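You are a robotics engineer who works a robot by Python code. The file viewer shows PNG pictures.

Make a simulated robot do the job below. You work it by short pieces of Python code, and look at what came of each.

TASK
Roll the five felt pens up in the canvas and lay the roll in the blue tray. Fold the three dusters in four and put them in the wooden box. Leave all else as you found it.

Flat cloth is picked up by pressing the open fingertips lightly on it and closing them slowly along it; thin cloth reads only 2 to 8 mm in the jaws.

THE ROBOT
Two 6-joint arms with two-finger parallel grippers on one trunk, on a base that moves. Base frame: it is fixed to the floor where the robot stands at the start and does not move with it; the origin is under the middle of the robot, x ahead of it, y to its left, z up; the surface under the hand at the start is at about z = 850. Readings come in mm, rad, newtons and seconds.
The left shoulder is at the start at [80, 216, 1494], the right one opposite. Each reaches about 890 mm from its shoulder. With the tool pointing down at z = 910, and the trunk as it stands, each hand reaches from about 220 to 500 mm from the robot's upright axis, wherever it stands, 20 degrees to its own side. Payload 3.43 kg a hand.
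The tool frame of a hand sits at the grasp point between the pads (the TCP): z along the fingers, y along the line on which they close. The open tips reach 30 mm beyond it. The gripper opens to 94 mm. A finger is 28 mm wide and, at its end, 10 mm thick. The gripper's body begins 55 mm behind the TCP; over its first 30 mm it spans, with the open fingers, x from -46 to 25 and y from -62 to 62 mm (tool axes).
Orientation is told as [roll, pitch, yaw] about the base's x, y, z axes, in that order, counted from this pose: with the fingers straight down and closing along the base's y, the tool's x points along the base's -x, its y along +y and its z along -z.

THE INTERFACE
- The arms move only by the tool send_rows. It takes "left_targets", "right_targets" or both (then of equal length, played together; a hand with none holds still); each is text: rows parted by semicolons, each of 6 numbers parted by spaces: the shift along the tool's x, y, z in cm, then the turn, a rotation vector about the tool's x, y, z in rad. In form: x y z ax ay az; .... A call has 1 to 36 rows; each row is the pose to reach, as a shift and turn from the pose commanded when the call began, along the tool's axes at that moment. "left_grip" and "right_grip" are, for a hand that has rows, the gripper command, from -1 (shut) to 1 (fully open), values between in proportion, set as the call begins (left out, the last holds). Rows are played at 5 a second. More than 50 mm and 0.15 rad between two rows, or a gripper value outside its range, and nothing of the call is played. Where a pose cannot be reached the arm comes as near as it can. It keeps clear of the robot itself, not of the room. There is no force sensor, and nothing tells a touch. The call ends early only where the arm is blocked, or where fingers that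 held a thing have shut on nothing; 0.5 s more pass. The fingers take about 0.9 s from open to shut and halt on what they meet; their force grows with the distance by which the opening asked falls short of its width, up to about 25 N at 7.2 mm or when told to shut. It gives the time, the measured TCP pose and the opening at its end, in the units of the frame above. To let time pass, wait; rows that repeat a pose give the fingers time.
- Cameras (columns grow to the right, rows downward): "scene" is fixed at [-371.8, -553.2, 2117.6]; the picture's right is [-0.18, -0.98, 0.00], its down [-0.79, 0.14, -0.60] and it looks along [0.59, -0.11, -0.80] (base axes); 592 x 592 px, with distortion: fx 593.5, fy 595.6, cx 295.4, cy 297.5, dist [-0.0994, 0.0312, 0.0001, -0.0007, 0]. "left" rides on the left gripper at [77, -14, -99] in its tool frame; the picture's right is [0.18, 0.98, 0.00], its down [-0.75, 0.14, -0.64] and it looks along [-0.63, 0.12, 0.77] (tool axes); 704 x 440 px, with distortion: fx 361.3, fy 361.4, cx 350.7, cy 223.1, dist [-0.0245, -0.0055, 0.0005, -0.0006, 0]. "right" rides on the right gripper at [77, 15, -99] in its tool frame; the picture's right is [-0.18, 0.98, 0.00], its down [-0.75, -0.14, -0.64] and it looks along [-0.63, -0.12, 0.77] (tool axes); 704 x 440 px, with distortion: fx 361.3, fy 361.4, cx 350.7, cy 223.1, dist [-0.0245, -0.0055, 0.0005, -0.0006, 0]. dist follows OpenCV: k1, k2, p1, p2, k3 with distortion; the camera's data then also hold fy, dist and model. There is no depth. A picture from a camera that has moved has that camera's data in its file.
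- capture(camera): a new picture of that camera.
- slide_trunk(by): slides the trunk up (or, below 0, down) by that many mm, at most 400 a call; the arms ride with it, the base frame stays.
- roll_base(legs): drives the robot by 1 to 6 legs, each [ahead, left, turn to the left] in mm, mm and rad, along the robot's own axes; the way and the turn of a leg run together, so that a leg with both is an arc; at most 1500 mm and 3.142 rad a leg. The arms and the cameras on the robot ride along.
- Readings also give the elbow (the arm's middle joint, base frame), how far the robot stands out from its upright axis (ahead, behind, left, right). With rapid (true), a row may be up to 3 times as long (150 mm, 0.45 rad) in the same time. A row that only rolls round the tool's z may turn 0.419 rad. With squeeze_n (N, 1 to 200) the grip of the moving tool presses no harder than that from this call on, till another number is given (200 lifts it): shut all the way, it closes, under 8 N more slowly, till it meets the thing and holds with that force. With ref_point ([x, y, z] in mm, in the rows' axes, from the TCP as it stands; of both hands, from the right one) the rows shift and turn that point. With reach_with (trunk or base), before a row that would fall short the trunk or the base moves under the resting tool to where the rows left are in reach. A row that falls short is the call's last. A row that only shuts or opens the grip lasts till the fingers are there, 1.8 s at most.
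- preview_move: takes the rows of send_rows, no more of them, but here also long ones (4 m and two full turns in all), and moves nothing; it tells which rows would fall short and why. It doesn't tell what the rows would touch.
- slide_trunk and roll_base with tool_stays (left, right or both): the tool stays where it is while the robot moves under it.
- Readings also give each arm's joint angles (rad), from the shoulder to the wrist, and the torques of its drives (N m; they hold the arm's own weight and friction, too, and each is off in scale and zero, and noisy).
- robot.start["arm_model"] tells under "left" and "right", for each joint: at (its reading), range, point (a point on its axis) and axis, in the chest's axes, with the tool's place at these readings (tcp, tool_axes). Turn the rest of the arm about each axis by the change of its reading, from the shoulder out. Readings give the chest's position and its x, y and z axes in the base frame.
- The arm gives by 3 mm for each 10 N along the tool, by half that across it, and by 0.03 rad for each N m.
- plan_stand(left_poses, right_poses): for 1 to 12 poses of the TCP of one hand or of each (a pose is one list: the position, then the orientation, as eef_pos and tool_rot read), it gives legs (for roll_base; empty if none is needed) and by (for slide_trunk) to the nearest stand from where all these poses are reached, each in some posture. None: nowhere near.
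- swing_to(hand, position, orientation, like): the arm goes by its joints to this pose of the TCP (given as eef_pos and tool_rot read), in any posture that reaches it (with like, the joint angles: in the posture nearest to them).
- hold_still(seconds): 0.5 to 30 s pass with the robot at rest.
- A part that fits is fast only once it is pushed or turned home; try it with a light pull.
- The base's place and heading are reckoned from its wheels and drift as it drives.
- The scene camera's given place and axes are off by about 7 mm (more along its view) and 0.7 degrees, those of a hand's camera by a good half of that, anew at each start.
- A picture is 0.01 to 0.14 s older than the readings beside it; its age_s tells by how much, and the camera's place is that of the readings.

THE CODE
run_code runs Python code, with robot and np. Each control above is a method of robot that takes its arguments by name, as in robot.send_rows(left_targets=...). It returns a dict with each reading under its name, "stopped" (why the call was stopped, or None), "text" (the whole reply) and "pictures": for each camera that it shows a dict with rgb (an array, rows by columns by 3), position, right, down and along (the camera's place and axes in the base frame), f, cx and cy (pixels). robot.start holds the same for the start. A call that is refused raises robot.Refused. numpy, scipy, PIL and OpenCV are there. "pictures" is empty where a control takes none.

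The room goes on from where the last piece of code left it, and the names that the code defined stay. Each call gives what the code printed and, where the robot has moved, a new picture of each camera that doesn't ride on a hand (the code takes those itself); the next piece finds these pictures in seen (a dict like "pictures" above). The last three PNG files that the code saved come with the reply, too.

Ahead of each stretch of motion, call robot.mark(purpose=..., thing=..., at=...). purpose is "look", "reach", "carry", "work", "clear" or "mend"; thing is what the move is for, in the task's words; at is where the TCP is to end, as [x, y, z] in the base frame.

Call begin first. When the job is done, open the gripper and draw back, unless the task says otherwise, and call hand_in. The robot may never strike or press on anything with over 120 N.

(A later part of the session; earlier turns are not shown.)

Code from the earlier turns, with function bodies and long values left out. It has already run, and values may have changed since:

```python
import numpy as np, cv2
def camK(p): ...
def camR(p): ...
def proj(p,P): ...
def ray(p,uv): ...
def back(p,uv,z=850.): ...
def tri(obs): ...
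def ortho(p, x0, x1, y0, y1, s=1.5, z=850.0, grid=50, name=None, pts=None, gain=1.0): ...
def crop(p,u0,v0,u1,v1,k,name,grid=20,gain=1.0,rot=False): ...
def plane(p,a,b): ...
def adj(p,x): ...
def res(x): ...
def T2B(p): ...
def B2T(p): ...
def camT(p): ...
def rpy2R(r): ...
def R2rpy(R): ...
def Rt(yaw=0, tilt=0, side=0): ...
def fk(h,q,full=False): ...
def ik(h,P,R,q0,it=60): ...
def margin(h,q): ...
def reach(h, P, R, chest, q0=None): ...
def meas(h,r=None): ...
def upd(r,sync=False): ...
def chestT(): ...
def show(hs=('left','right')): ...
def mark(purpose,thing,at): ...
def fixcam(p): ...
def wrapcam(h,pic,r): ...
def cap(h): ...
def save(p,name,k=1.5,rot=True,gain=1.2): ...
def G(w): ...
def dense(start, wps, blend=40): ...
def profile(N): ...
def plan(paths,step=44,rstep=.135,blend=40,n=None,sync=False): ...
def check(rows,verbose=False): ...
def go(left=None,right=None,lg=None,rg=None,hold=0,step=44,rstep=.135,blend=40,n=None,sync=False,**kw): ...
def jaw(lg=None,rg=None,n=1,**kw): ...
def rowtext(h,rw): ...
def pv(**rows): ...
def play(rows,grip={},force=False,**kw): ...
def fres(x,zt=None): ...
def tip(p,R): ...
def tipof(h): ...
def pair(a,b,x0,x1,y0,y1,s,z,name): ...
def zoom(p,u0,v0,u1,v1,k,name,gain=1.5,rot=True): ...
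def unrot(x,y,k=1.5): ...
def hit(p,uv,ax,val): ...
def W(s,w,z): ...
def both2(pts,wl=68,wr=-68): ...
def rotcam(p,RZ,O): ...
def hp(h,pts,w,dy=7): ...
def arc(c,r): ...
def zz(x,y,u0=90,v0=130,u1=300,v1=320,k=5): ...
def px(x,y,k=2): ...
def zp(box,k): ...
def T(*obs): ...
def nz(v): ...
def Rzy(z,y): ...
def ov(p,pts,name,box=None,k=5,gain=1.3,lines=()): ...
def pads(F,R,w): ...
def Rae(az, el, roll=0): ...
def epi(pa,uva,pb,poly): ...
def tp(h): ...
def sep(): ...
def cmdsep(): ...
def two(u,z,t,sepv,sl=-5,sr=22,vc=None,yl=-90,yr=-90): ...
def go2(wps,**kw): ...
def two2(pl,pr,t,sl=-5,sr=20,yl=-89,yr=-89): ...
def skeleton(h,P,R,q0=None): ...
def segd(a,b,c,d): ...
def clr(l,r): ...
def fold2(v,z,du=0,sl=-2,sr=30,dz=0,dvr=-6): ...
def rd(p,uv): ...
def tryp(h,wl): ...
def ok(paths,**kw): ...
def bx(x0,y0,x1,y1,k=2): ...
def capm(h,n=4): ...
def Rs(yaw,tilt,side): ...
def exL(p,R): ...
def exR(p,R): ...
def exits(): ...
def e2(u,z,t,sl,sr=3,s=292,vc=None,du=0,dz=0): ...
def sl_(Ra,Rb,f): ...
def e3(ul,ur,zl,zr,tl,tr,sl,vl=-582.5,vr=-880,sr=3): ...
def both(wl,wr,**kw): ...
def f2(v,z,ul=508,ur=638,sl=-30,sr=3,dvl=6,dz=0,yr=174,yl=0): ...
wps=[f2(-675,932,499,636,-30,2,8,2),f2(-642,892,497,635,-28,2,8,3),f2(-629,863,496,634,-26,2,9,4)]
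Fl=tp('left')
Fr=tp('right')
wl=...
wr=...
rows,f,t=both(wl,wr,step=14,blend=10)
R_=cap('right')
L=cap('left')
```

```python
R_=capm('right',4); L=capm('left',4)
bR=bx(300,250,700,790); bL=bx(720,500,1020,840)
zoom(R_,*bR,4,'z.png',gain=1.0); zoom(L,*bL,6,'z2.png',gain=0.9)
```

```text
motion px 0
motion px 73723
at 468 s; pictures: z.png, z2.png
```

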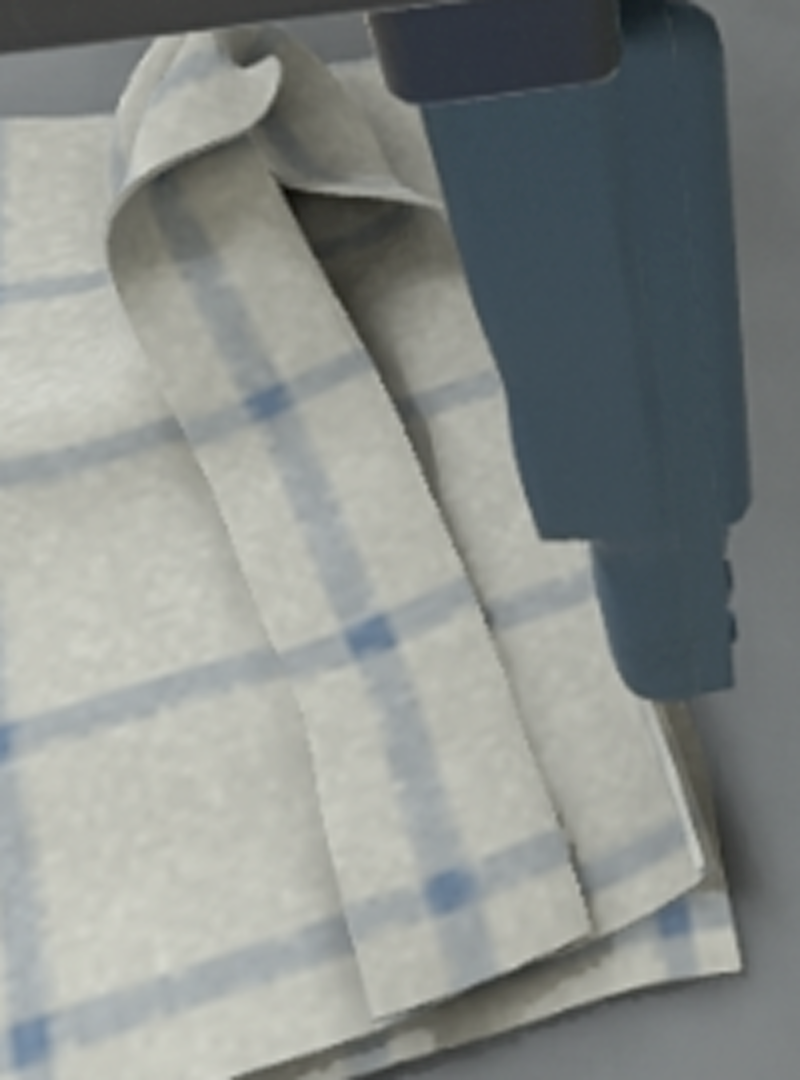

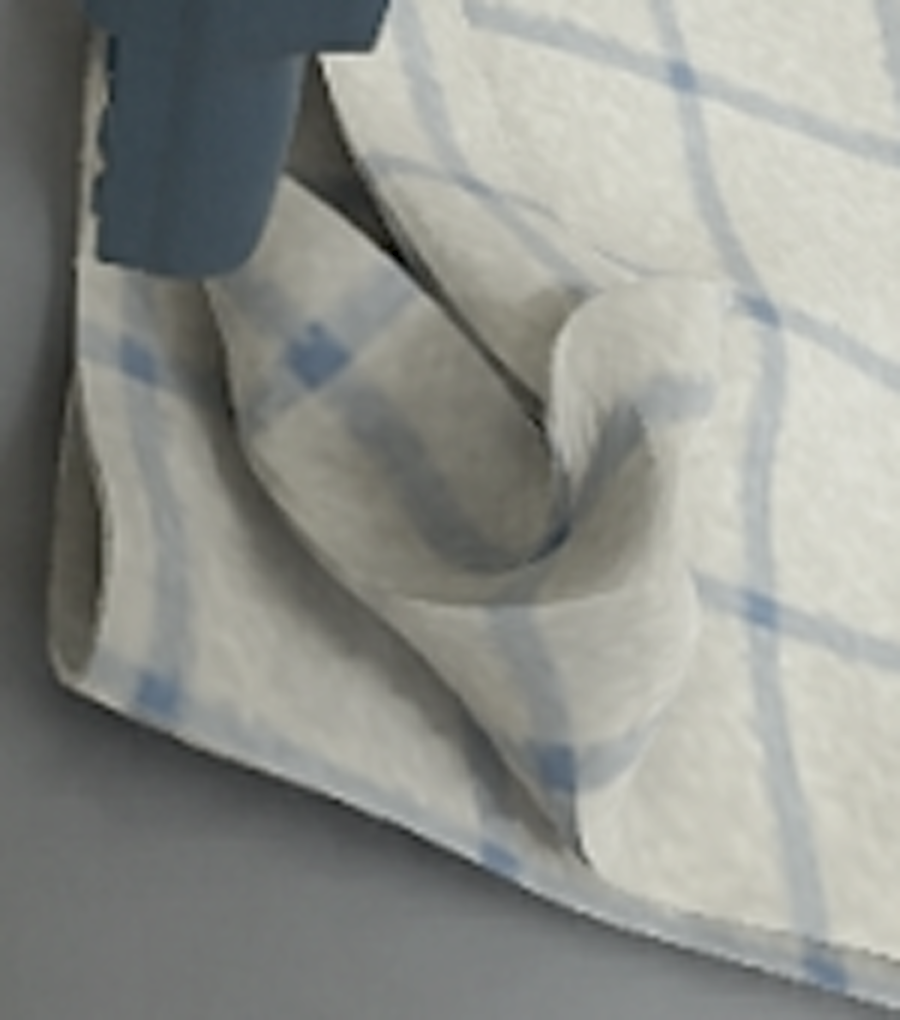

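```python
ZR=zp(bR,4); ZL=zp(bL,6)
for nm,a,b in [('hem x',(265,402),(470,182)),('tip',(280,62),(565,490)),('tip2',(262,118),(555,350)),('edge back',(110,230),(690,282)),('stripe top',(190,80),(660,400)),('top',(175,35),(680,520)),('hump',(275,22),(560,603)),('inner edge',(350,197),(290,175)),('s3',(0,735),(0,0))][:-1]:
    print(nm,T((R_,ZR(*a)),(L,ZL(*b))))
for z in (858,862,866):
    print(z,'hem far',[back(R_,ZR(*p),z).round(1)[:2] for p in [(373,1018),(592,932),(283,655),(478,590),(703,880),(740,968)]])
print('L',[back(L,ZL(*p),860).round(1)[:2] for p in [(590,865),(245,450),(315,355),(555,765),(765,608),(765,310)]])
```

```text
hem x (array([ 561.5, -630.5,  861.5]), array([0.3, 0.3]))
tip (array([ 510.2, -624. ,  881.9]), array([2.3, 2.3]))
tip2 (array([ 524.7, -625.5,  882.8]), array([0.1, 0.1]))
edge back (array([ 542.5, -646.2,  880.5]), array([1.2, 1.2]))
stripe top (array([ 520.2, -634.4,  887.2]), array([0.2, 0.2]))
top (array([ 508.7, -636.3,  886. ]), array([0.1, 0.1]))
hump (array([ 499.4, -623.9,  880.5]), array([2.2, 2.2]))
inner edge (array([ 539.3, -607.5,  875.2]), array([7.5, 7.5]))
858 hem far [array([ 649.1, -626. ]), array([ 645.6, -599.2]), array([ 600.5, -631.9]), array([ 596.2, -605.3]), array([ 642.7, -584.3]), array([ 654.3, -582.5])]
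862 hem far [array([ 650. , -625.8]), array([ 646.6, -599.5]), array([ 602.5, -631.5]), array([ 598.3, -605.5]), array([ 643.8, -584.9]), array([ 655.1, -583.1])]
866 hem far [array([ 650.9, -625.5]), array([ 647.6, -599.8]), array([ 604.4, -631.2]), array([ 600.3, -605.7]), array([ 644.8, -585.5]), array([ 655.9, -583.8])]
L [array([ 487.1, -643. ]), array([ 516.6, -604.1]), array([ 530.9, -611.6]), array([ 495.6, -639.6]), array([ 521.5, -667.2]), array([ 562.3, -672.6])]
at 468 s; pictures: none, as the robot has not moved
```

```python
RLs=Rt(8,6,-22); RRs=Rt(174,6,12)
wl=[tip([512,-640,912],RLs),tip([519,-678,900],RLs),tip([518,-678,872],RLs),tip([502,-600,869],RLs),tip([498,-575,885],RLs),tip([495,-555,930],RLs)]
wr=[tip([632,-595,900],RRs),tip([633,-605,882],RRs),tip([633,-605,862],RRs),tip([633,-563,861],RRs),tip([631,-555,878],RRs),tip([620,-575,930],Rt(174,6,8))]
rows,f,t=both(wl,wr,step=22,blend=8); print(f,t,check(rows,True))
mark('mend','white duster, smooth the turned-back hem',wl[3][0])
try:
    r=play(rows,{})
except Exception as e: print('ERR',e)
show()
R_=cap('right'); L=cap('left'); save(R_,'r.png',2); save(L,'l.png',2)
```

```text
left 16 rows; margin 0.32 jump 0.1 end [ 0.17 -0.17  0.    1.91  0.4  -1.69  0.02]
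right 16 rows; margin 0.53 jump 0.16 end [-0.69  0.54  0.    1.02  0.04 -1.39 -2.35]
[190, 176, 162, 148, 141, 124, 118, 121, 134, 147, 160, 168, 177, 182, 186, 188] every row is in reach True
left at [ 492.  -543.9  957.7] err [ 0.  -0.1  0. ] [-0.003 -0.002 -0.003] w 19.9 q [ 0.17 -0.17  0.    1.91  0.4  -1.69  0.02]
right at [ 616.3 -579.3  960.8] err [-0.6 -0.2  1.3] [0.004 0.002 0.002] w 19.9 q [-0.69  0.54  0.    1.03  0.04 -1.4  -2.35]
t 471.9 stopped None chest [ 101.6 -733.8 1493.4]
at 472 s; pictures: scene, r.png, l.png
```

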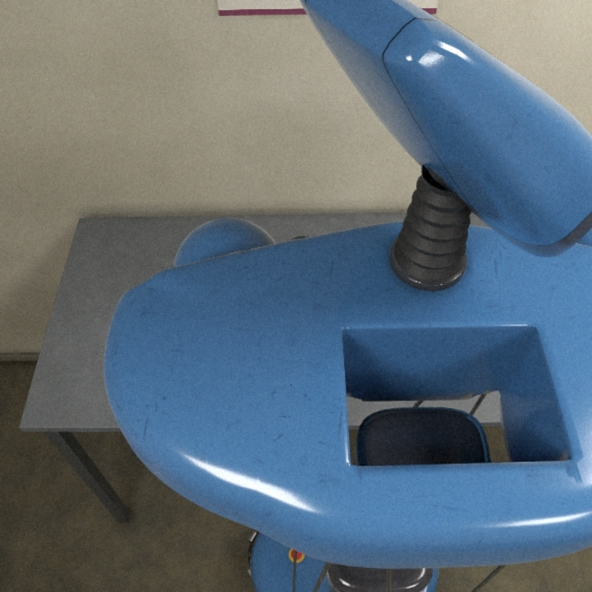

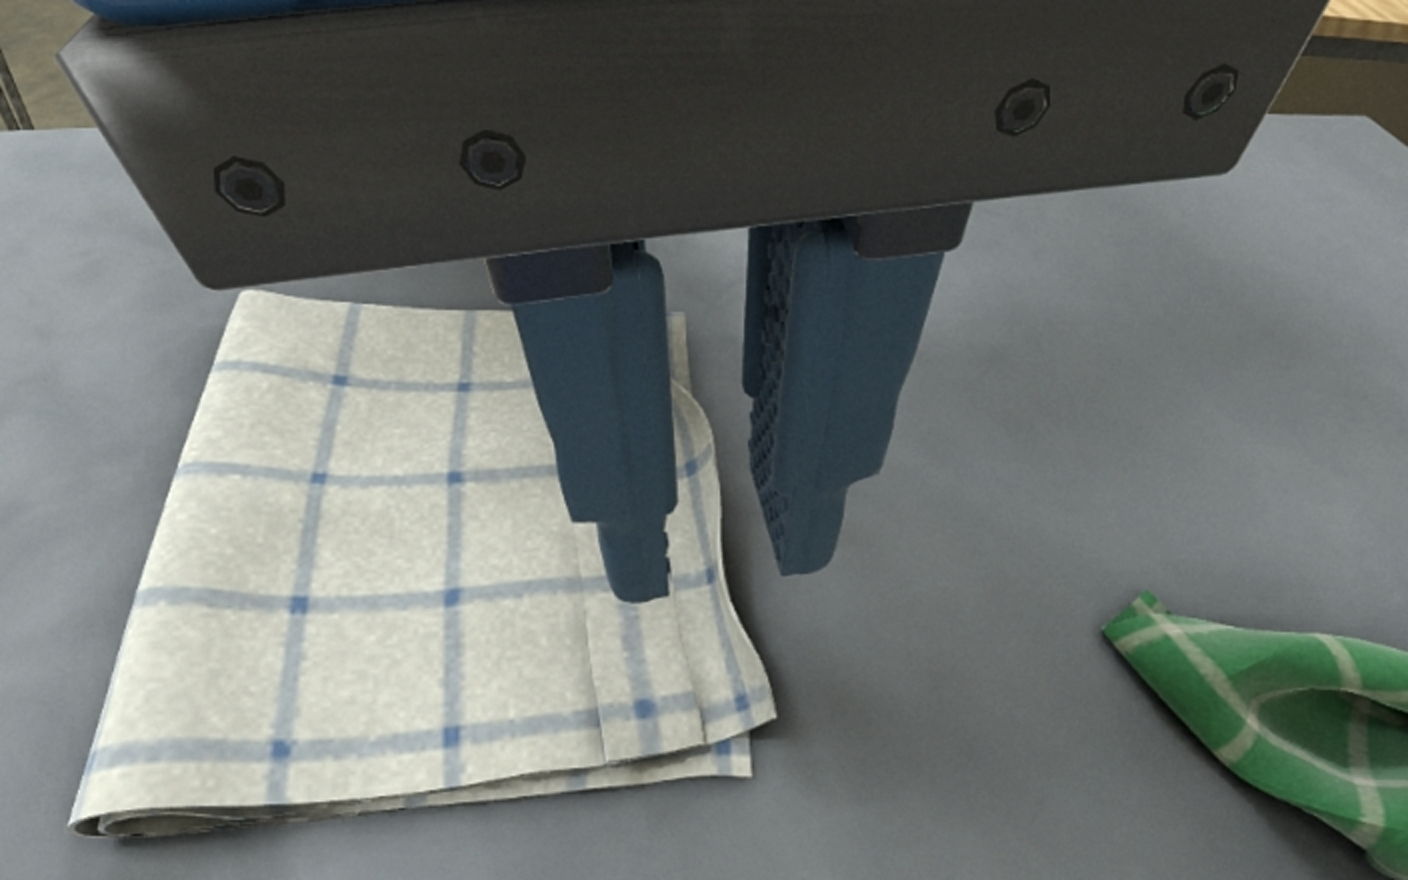

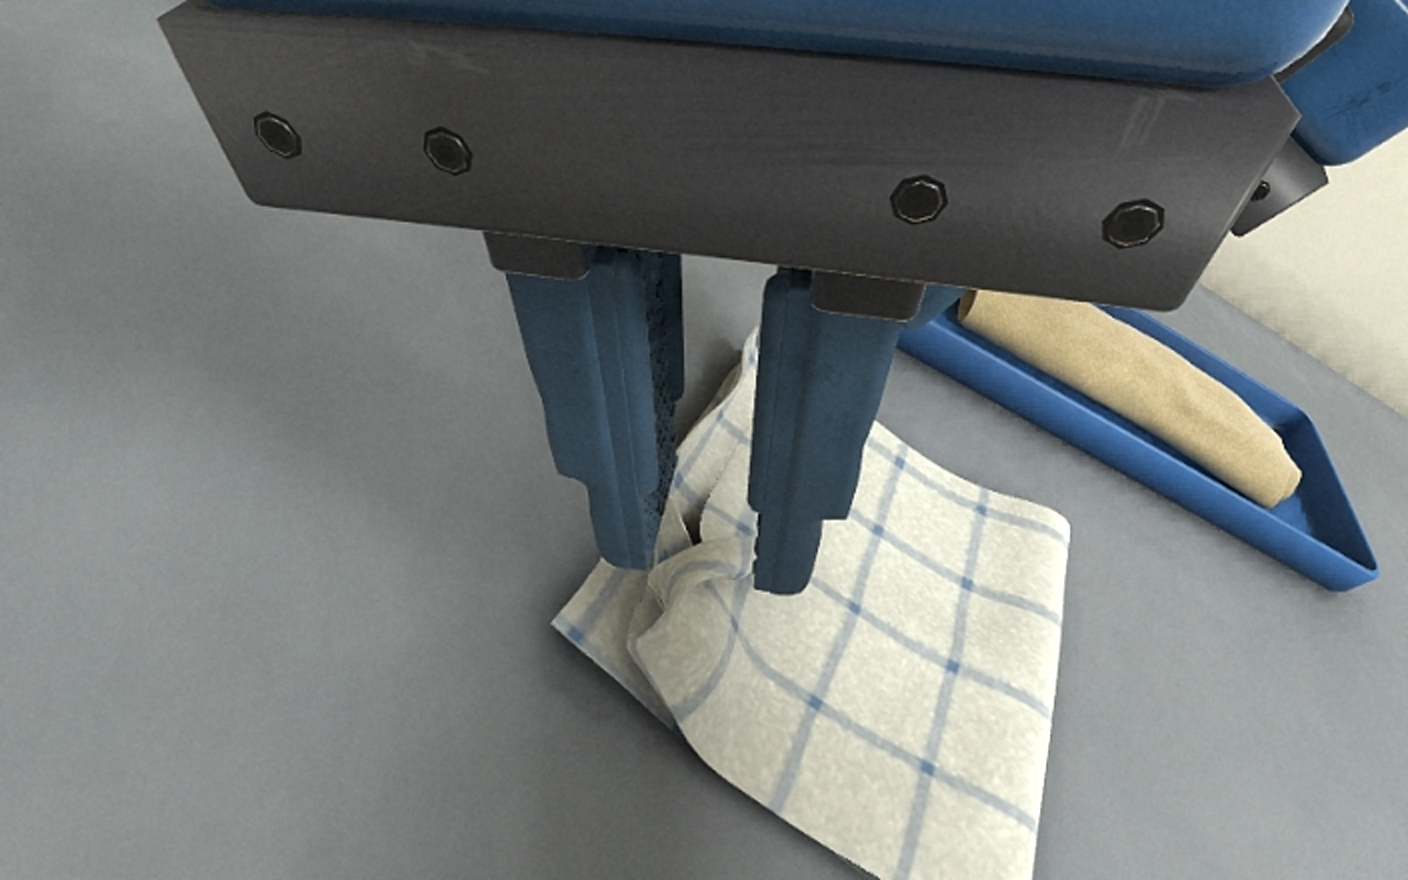

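```python
R_=capm('right',4); L=capm('left',4)
bL=bx(540,400,860,780)
zoom(L,*bL,5,'z2.png',gain=0.9)
print('fold',T((R_,px(70,825)),(L,px(1068,520))),[back(R_,px(*p),858).round(1) for p in [(68,825),(135,600),(178,468),(243,291)]],[back(L,px(*p),858).round(1) for p in [(1070,525),(1050,715),(1033,878)]])
print('ends',back(R_,px(752,777),853).round(1),back(R_,px(776,718),858).round(1),back(R_,px(605,765),860).round(1),back(R_,px(705,745),860).round(1),back(L,px(551,624),858).round(1))
ortho(R_,440,720,-800,-500,s=3,z=858,name='o.png'); ortho(L,440,720,-800,-500,s=3,z=858,name='o2.png')
```

```text
motion px 0
motion px 0
fold (array([ 633.9, -711.5,  869.5]), array([0.5, 0.5])) [array([ 630.7, -718.2,  858. ]), array([ 577.2, -710.7,  858. ]), array([ 536.1, -704.6,  858. ]), array([ 462.3, -691.9,  858. ])] [array([ 646.1, -723.3,  858. ]), array([ 547. , -708.9,  858. ]), array([ 490. , -701.1,  858. ])]
ends [ 657.4 -561.   853. ] [ 645.4 -551.1  858. ] [ 646.2 -598.9  860. ] [ 647.7 -572.7  860. ] [ 492.4 -537.3  858. ]
at 472 s; pictures: z2.png, o.png, o2.png
```

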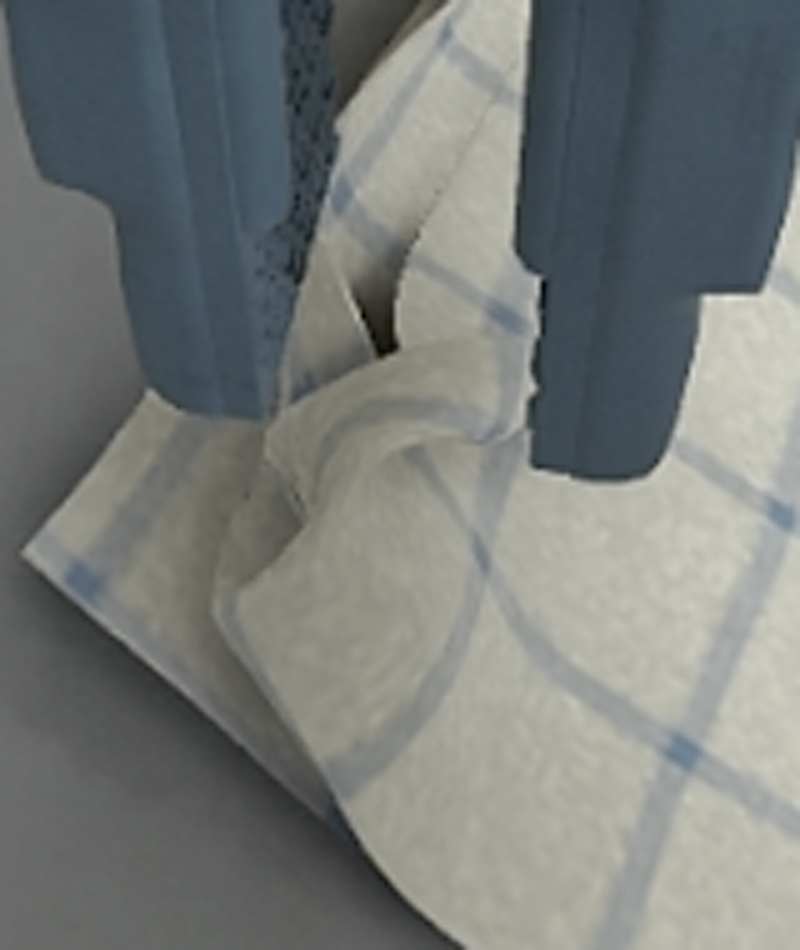

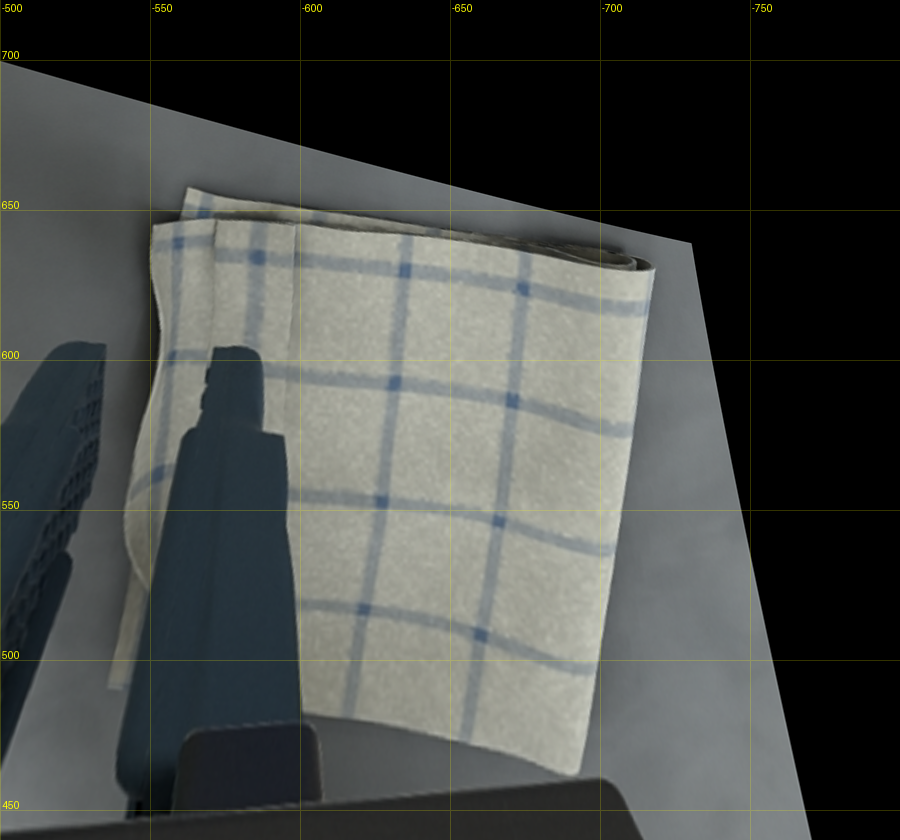

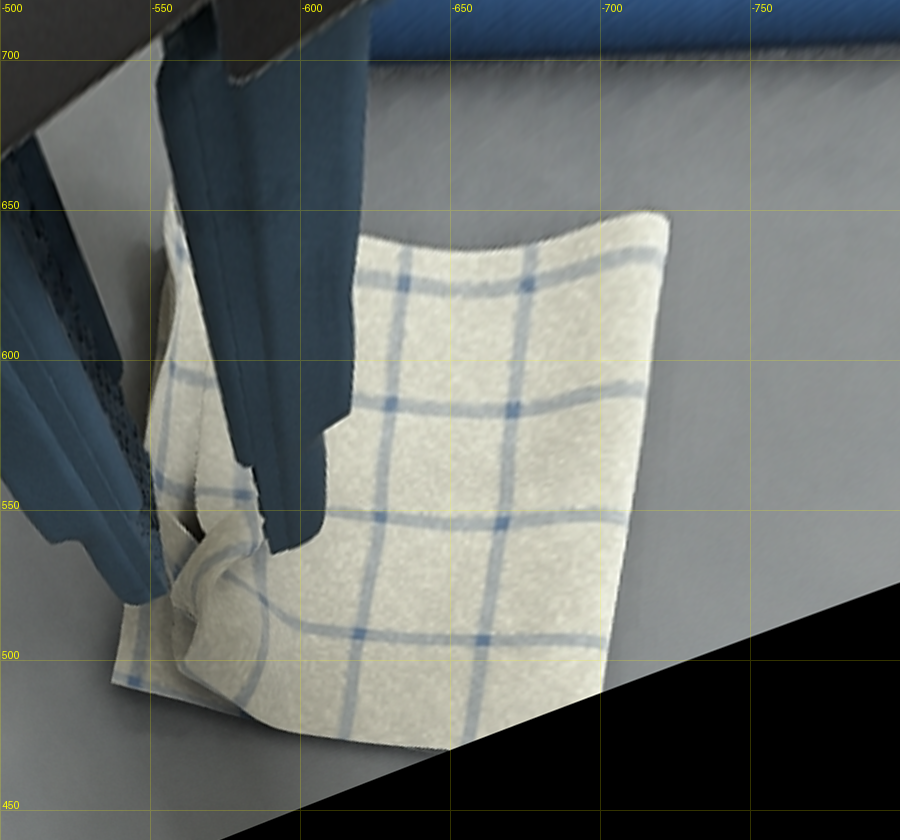

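```python
Rp=Rt(173.4,0,0); yin=np.array([np.sin(np.radians(6.6)),np.cos(np.radians(6.6)),0])
F0=np.array([553,-690.5,853])
wr=[tip(F0+[4,8,50],Rp),tip(F0,Rp)]
wl=[tip([490,-520,945],Rt(12,8,-24)),tip([485,-495,955],Rt(16,8,-26))]
rows,f,t=both(wl,wr,step=30,blend=20); print(f,t,check(rows,True))
mark('reach','folded white duster',wr[-1][0])
try:
    r=play(rows,{'right':46})
except Exception as e: print('ERR',e)
show()
R_=cap('right'); L=cap('left'); save(R_,'r.png',2); save(L,'l.png',2)
```

```text
left 8 rows; margin 0.18 jump 0.1 end [ 0.43 -0.15  0.    1.94  0.49 -1.83 -0.03]
right 8 rows; margin 0.4 jump 0.08 end [-0.6   0.29  0.    1.18  0.   -1.47 -2.42]
[194, 207, 222, 237, 266, 303, 315, 321] every row is in reach True
left at [ 481.1 -481.9  982.1] err [ 0.2 -0.   0.4] [-0.001 -0.001 -0.002] w 19.9 q [ 0.43 -0.15  0.    1.95  0.49 -1.83 -0.04]
right at [ 552.5 -690.   884.4] err [-0.5  0.5  1.4] [ 0.002  0.004 -0.001] w 45.8 q [-0.61  0.29  0.    1.18  0.   -1.48 -2.42]
t 473.7 stopped None chest [ 102.1 -733.9 1493.4]
at 474 s; pictures: scene, r.png, l.png
```

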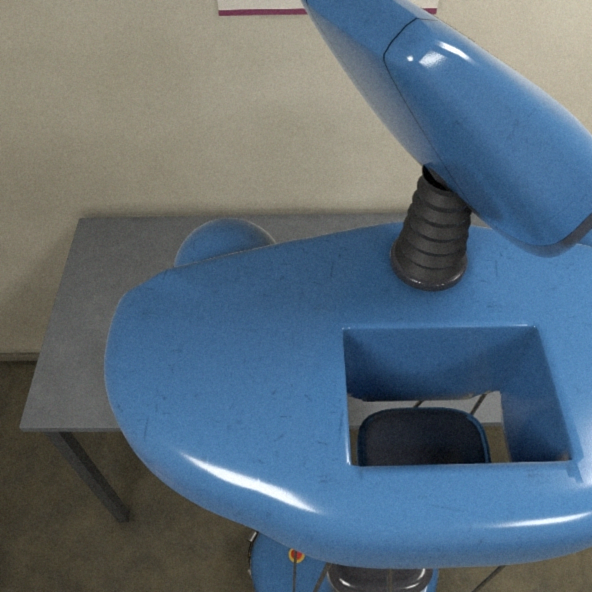

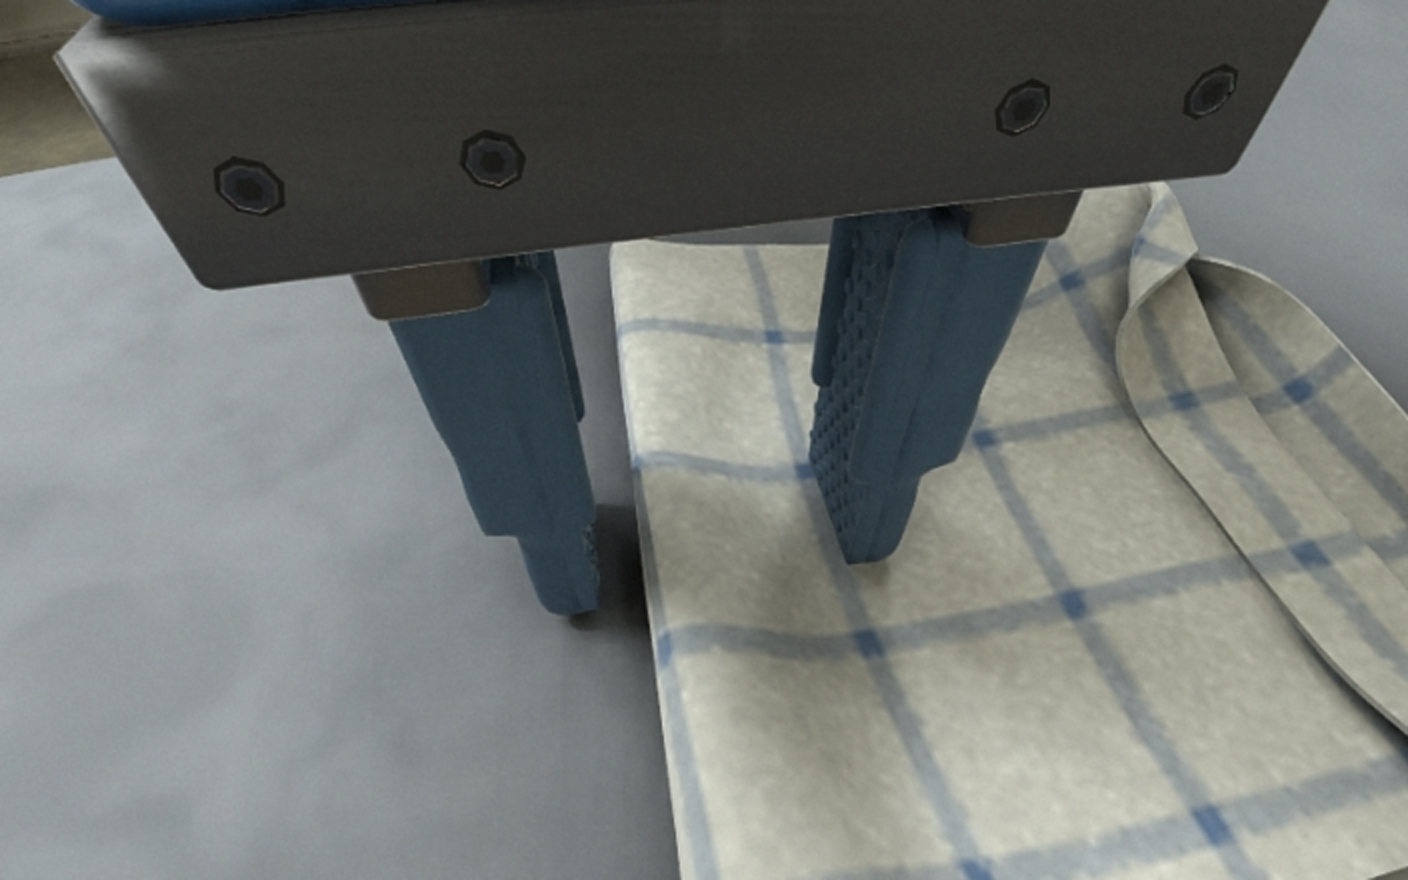

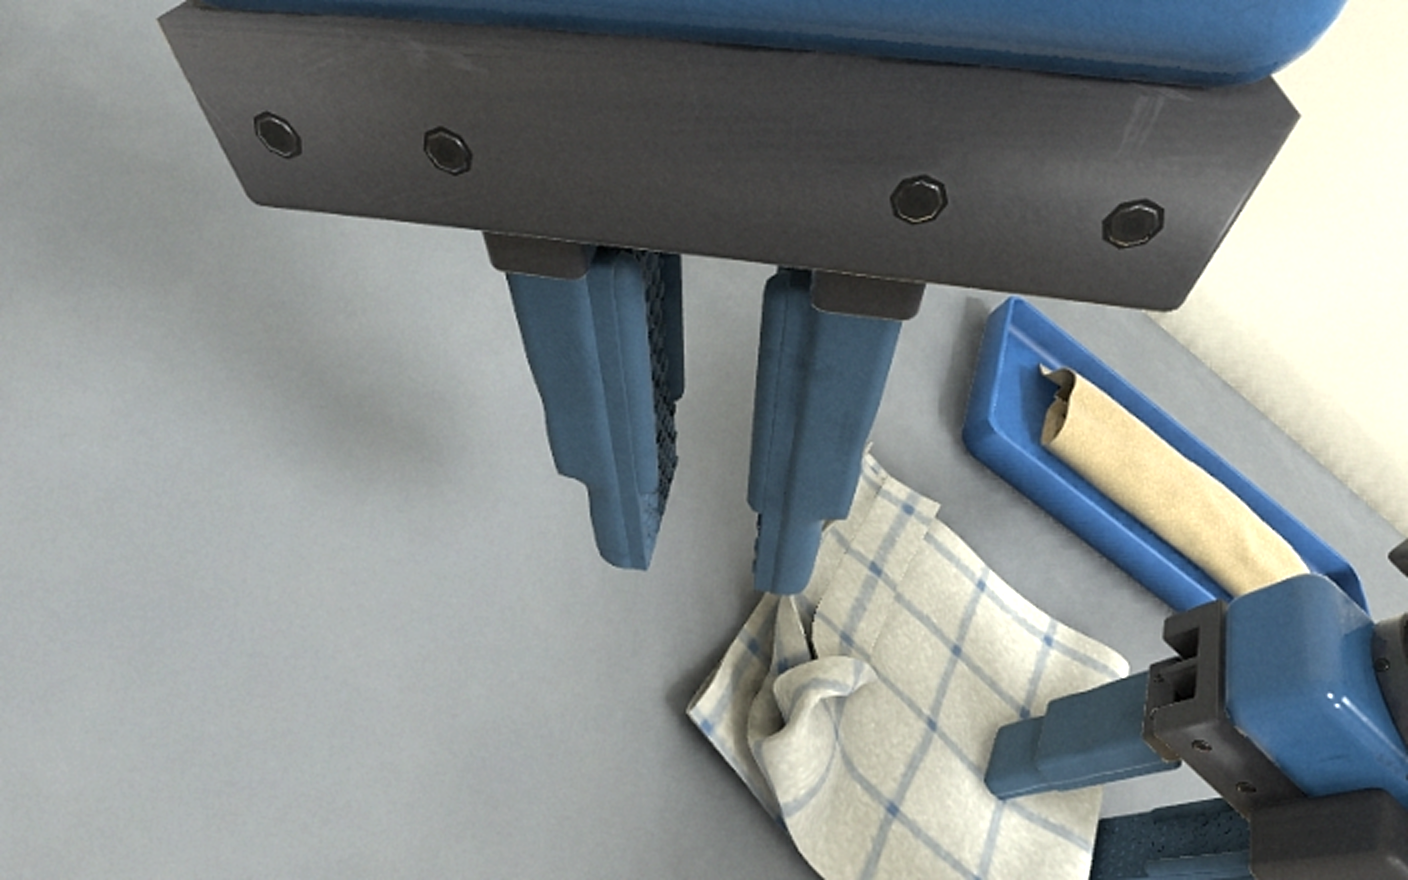

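```python
F1=F0+11*yin
try:
    r=go(right=[tip(F1,Rp)],rg=0,n=5,squeeze_n=7)
    r=jaw(rg=0,squeeze_n=7)
    show(('right',))
    mark('carry','folded white duster',[555,-650,1065])
    r=go(right=[tip(F1+[2,12,55],Rp),tip([558,-645,1035],Rt(172,4,0))],rg=0,squeeze_n=20,step=30)
    r=robot.hold_still(seconds=0.5); upd(r)
except Exception as e: print('ERR',e)
show()
R_=cap('right'); L=cap('left'); save(R_,'r.png',2); save(L,'l.png',2)
```

```text
right at [ 553.7 -679.   884.6] err [-0.6  0.6  1.6] [-0.002  0.    -0.001] w 17.5 q [-0.63  0.32  0.    1.15 -0.   -1.47 -2.4 ]
t 476.2 stopped None chest [ 101.6 -734.1 1493.4]
left at [ 481.  -482.1  981.9] err [-0.  -0.2  0.2] [-0.    -0.    -0.002] w 19.9 q [ 0.43 -0.15  0.    1.95  0.49 -1.83 -0.04]
right at [ 556.  -645.1 1065.8] err [ 0.1 -0.1  0.9] [ 0.002  0.008 -0.002] w 11.2 q [-0.7   0.38  0.    1.63 -0.04 -1.96 -2.32]
t 479.0 stopped None chest [ 101.7 -733.9 1493.4]
at 479 s; pictures: scene, r.png, l.png
```

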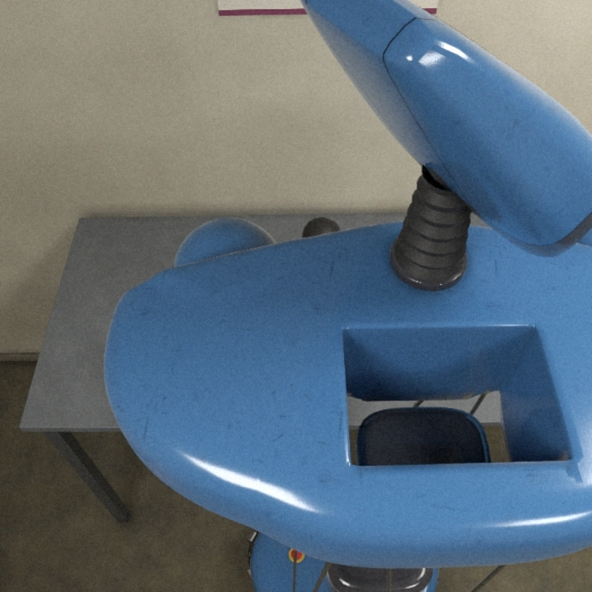

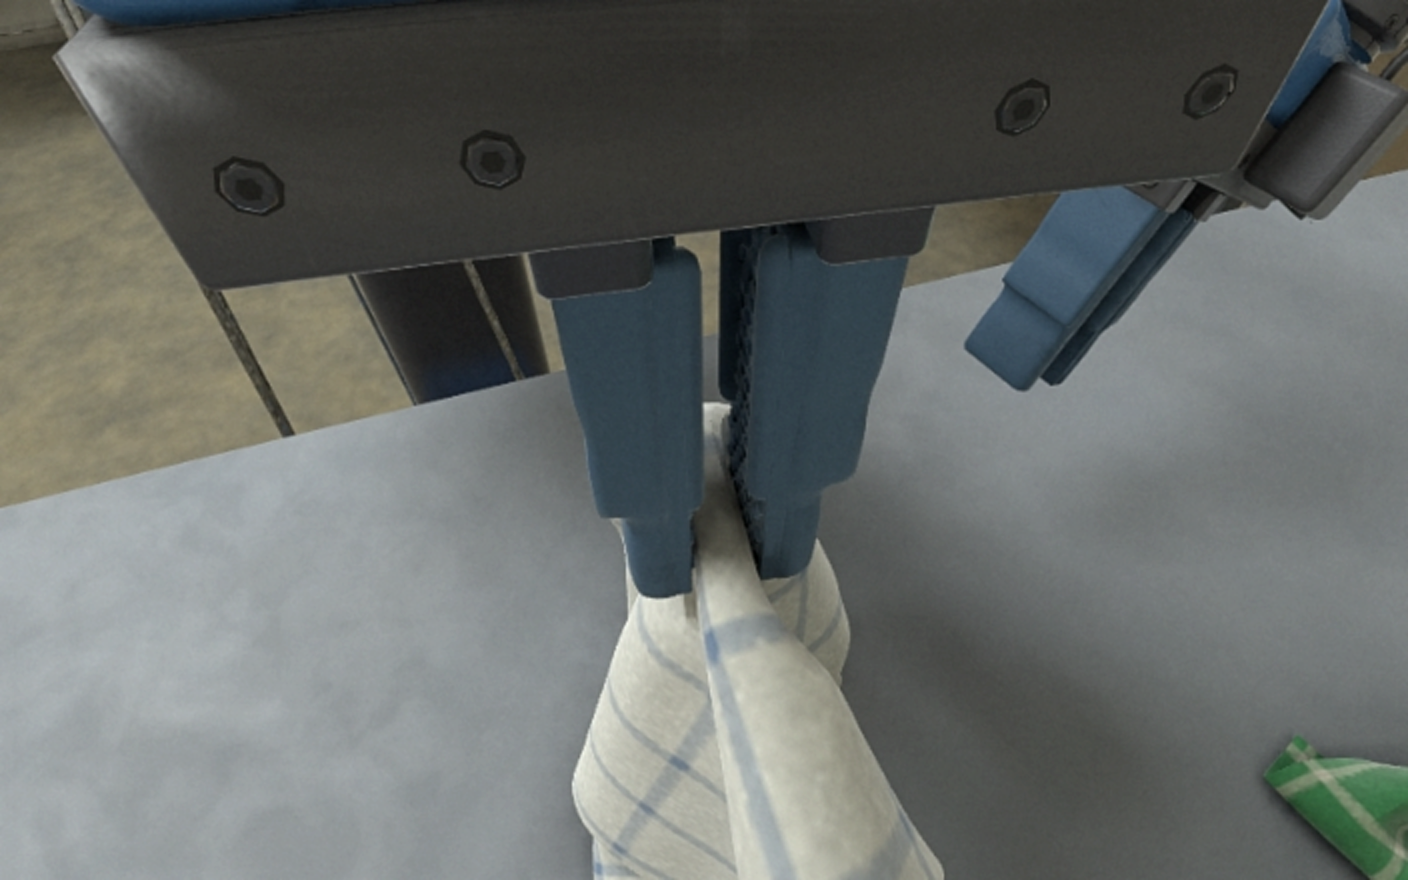

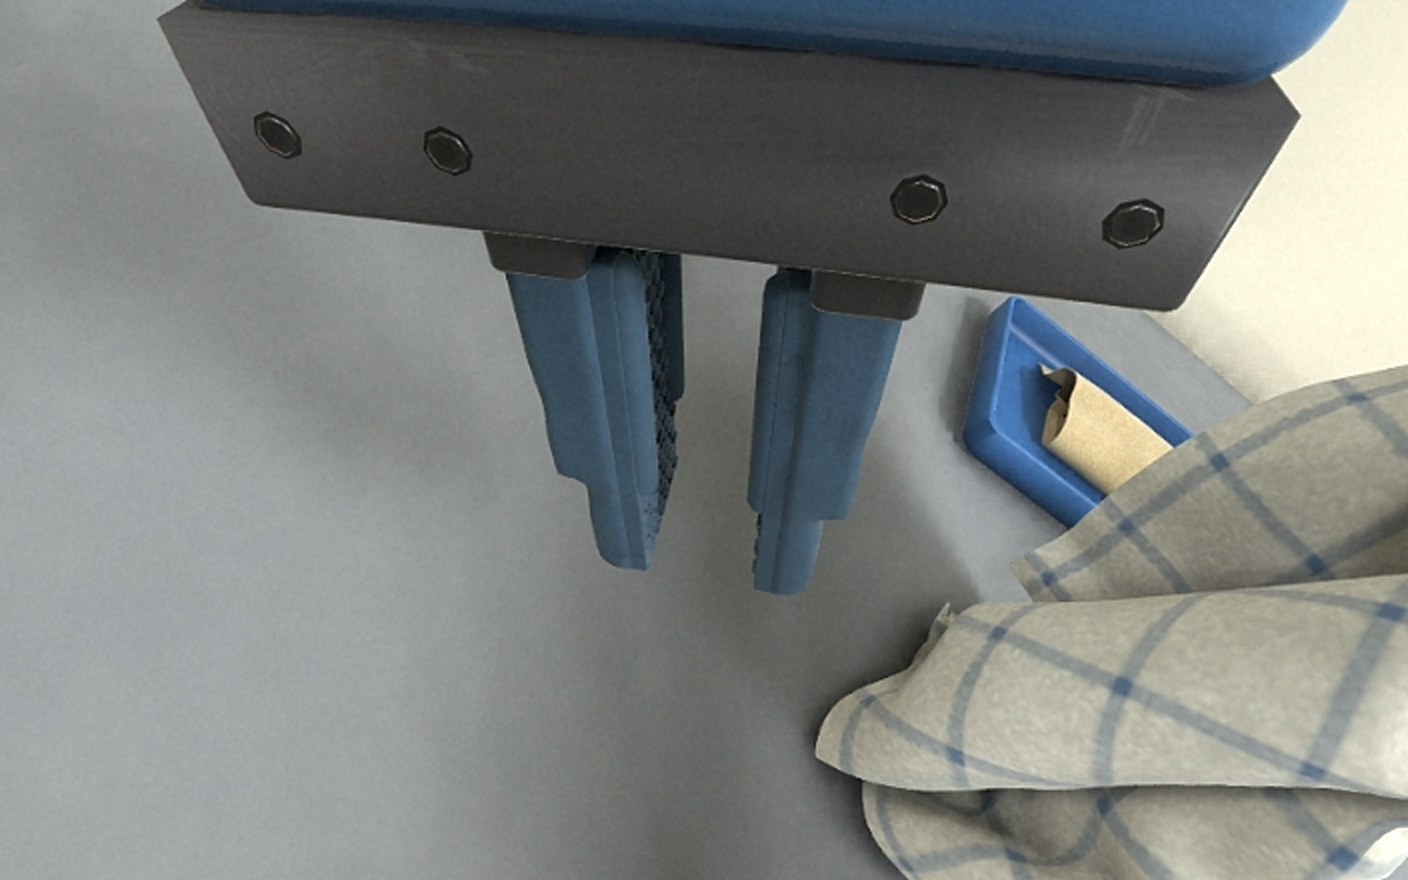

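```python
R_=capm('right',4); L=capm('left',4)
print(L['position'].round(),R_['position'].round())
for p in [(815,750),(945,605),(1010,565),(865,790),(1122,686),(1311,770),(1390,611),(997,633),(1217,461),(1125,527),(1047,579),(1357,395)]:
    d=rd(L,px(*p)); C=L['position']
    print(p,'z851',back(L,px(*p),851).round(), 'v-645',hit(L,px(*p),1,-645).round(),'v-620',hit(L,px(*p),1,-620).round())
zoom(L,*bx(780,340,1408,880),3.5,'z.png',gain=1.2); zoom(R_,*bx(520,380,980,880),4,'z2.png',gain=1.2)
```

```text
motion px 109893
motion px 0
[ 392. -473. 1076.] [ 625. -673. 1163.]
(815, 750) z851 [ 513. -587.  851.] v-645 [ 574. -645.  738.] v-620 [ 547. -620.  787.]
(945, 605) z851 [ 608. -623.  851.] v-645 [ 639. -645.  819.] v-620 [ 603. -620.  856.]
(1010, 565) z851 [ 657. -653.  851.] v-645 [ 644. -645.  861.] v-620 [ 608. -620.  892.]
(865, 790) z851 [ 512. -611.  851.] v-645 [ 542. -645.  795.] v-620 [ 520. -620.  835.]
(1122, 686) z851 [ 638. -729.  851.] v-645 [ 557. -645.  925.] v-620 [ 533. -620.  947.]
(1311, 770) z851 [ 679. -870.  851.] v-645 [ 516. -645.  978.] v-620 [ 498. -620.  993.]
(1390, 611) z851 [  892. -1002.   851.] v-645 [ 555. -645. 1003.] v-620 [ 531. -620. 1013.]
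(997, 633) z851 [ 614. -653.  851.] v-645 [ 604. -645.  861.] v-620 [ 573. -620.  892.]
(1217, 461) z851 [ 895. -816.  851.] v-645 [ 644. -645.  963.] v-620 [ 608. -620.  980.]
(1125, 527) z851 [ 748. -728.  851.] v-645 [ 633. -645.  924.] v-620 [ 598. -620.  946.]
(1047, 579) z851 [ 666. -676.  851.] v-645 [ 624. -645.  886.] v-620 [ 590. -620.  913.]
(1357, 395) z851 [ 1254. -1068.   851.] v-645 [ 641. -645. 1011.] v-620 [ 605. -620. 1020.]
at 479 s; pictures: z.png, z2.png
```

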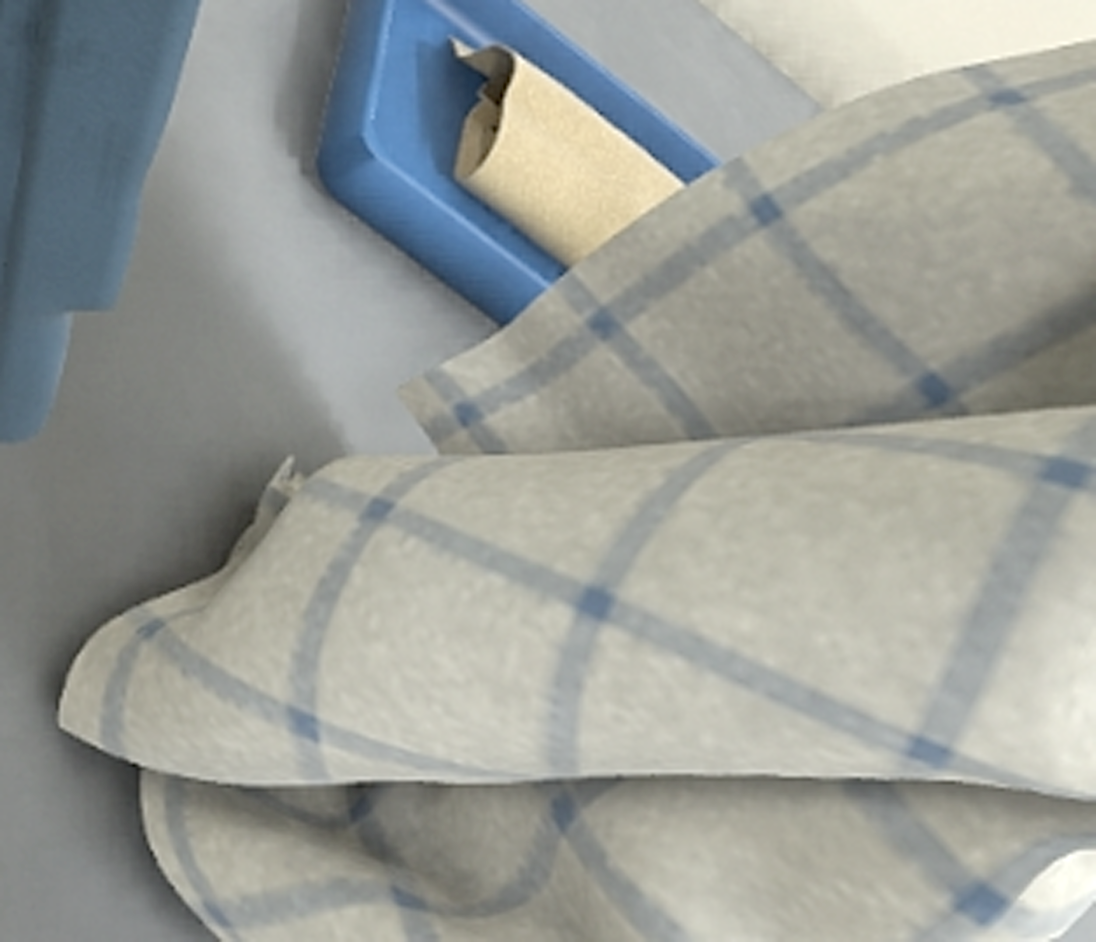

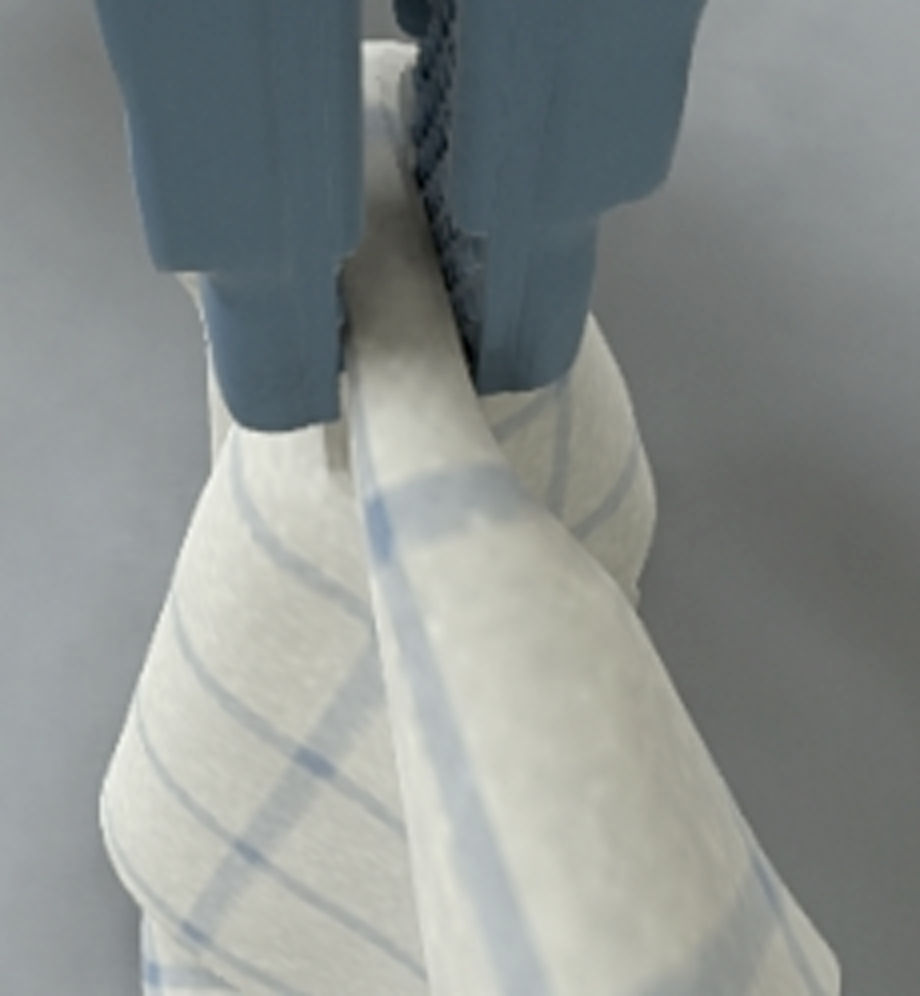

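```python
w=tip([490,-470,965],Rt(-48,8,-28))
print(ok({'left':[w]}))
mark('look','folded white duster, check the layers',w[0])
try:
    r=go(left=[w],rstep=0.145)
except Exception as e: print('ERR',e)
show()
L0=L
L=capm('left',3); save(L,'l.png',2)
```

```text
(True, 'every row is in reach')
left at [ 485.5 -455.4  991. ] err [-0.5  0.5 -0.2] [-0.001 -0.004 -0.001] w 19.9 q [ 0.52 -0.1   0.    1.91  0.52 -1.9  -1.21]
right at [ 556.1 -645.  1065.8] err [ 0.2 -0.   0.9] [ 0.002  0.01  -0.002] w 11.2 q [-0.7   0.38  0.    1.63 -0.04 -1.96 -2.32]
t 481.7 stopped None chest [ 101.8 -733.9 1493.4]
motion px 0
at 482 s; pictures: scene, l.png
```

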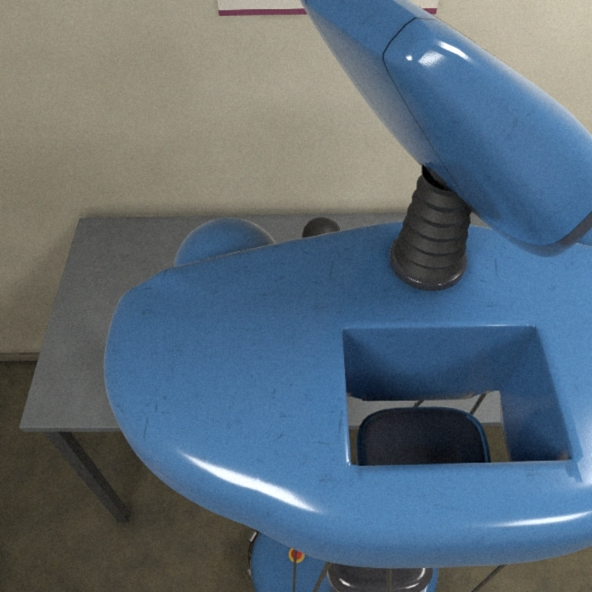

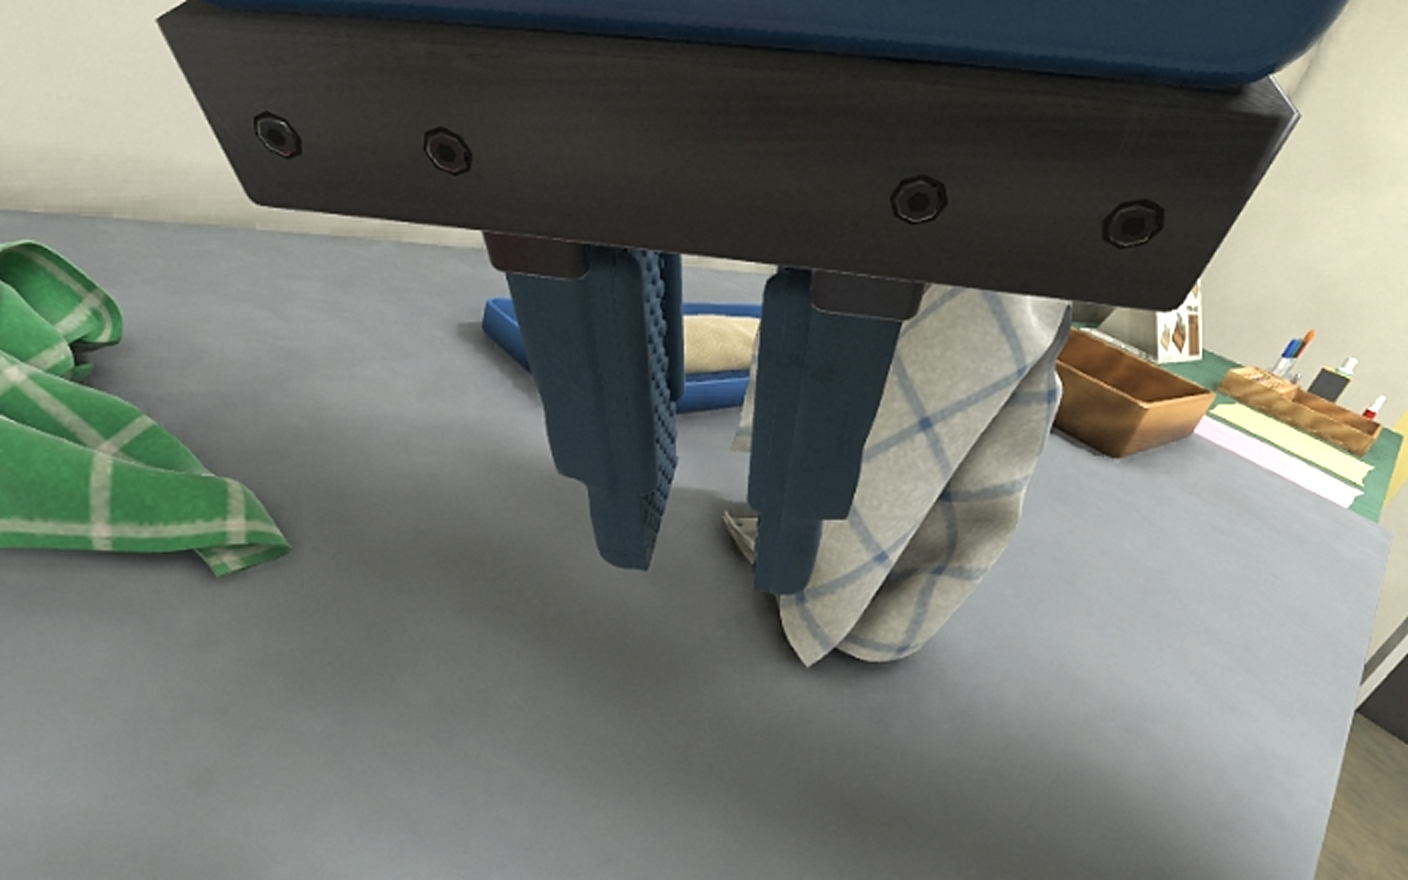

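```python
for a,b in [((815,755),(808,667)),((945,605),(724,512)),((1010,565),(733,448)),((865,790),(850,655)),((957,754),(880,556)),((1122,686),(926,425)),((1122,686),(880,556)),((957,754),(800,598)),((1015,855),(933,562)),((1103,803),(945,495))]:
    print(a,b,T((L0,px(*a)),(L,px(*b))))
zoom(L,*bx(700,270,1120,700),4.5,'z.png',gain=1.2)
```

```text
(815, 755) (808, 667) (array([ 508.5, -585.9,  854.7]), array([0.6, 0.6]))
(945, 605) (724, 512) (array([ 596.6, -615.4,  863.1]), array([0.4, 0.4]))
(1010, 565) (733, 448) (array([ 608.6, -620.2,  892.5]), array([0.6, 0.6]))
(865, 790) (850, 655) (array([ 503.8, -603.8,  860.7]), array([2.4, 2.4]))
(957, 754) (880, 556) (array([ 508.8, -602.1,  906.6]), array([0.4, 0.4]))
(1122, 686) (926, 425) (array([ 515.5, -602.2,  961.9]), array([0.7, 0.7]))
(1122, 686) (880, 556) (array([ 521.3, -612.3,  925.9]), array([25.2, 25.2]))
(957, 754) (800, 598) (array([ 571. , -672.6,  813.3]), array([2.3, 2.3]))
(1015, 855) (933, 562) (array([ 499. , -634.2,  900.4]), array([1.5, 1.5]))
(1103, 803) (945, 495) (array([ 509.2, -634.3,  929.3]), array([0.4, 0.4]))
at 482 s; pictures: z.png
```

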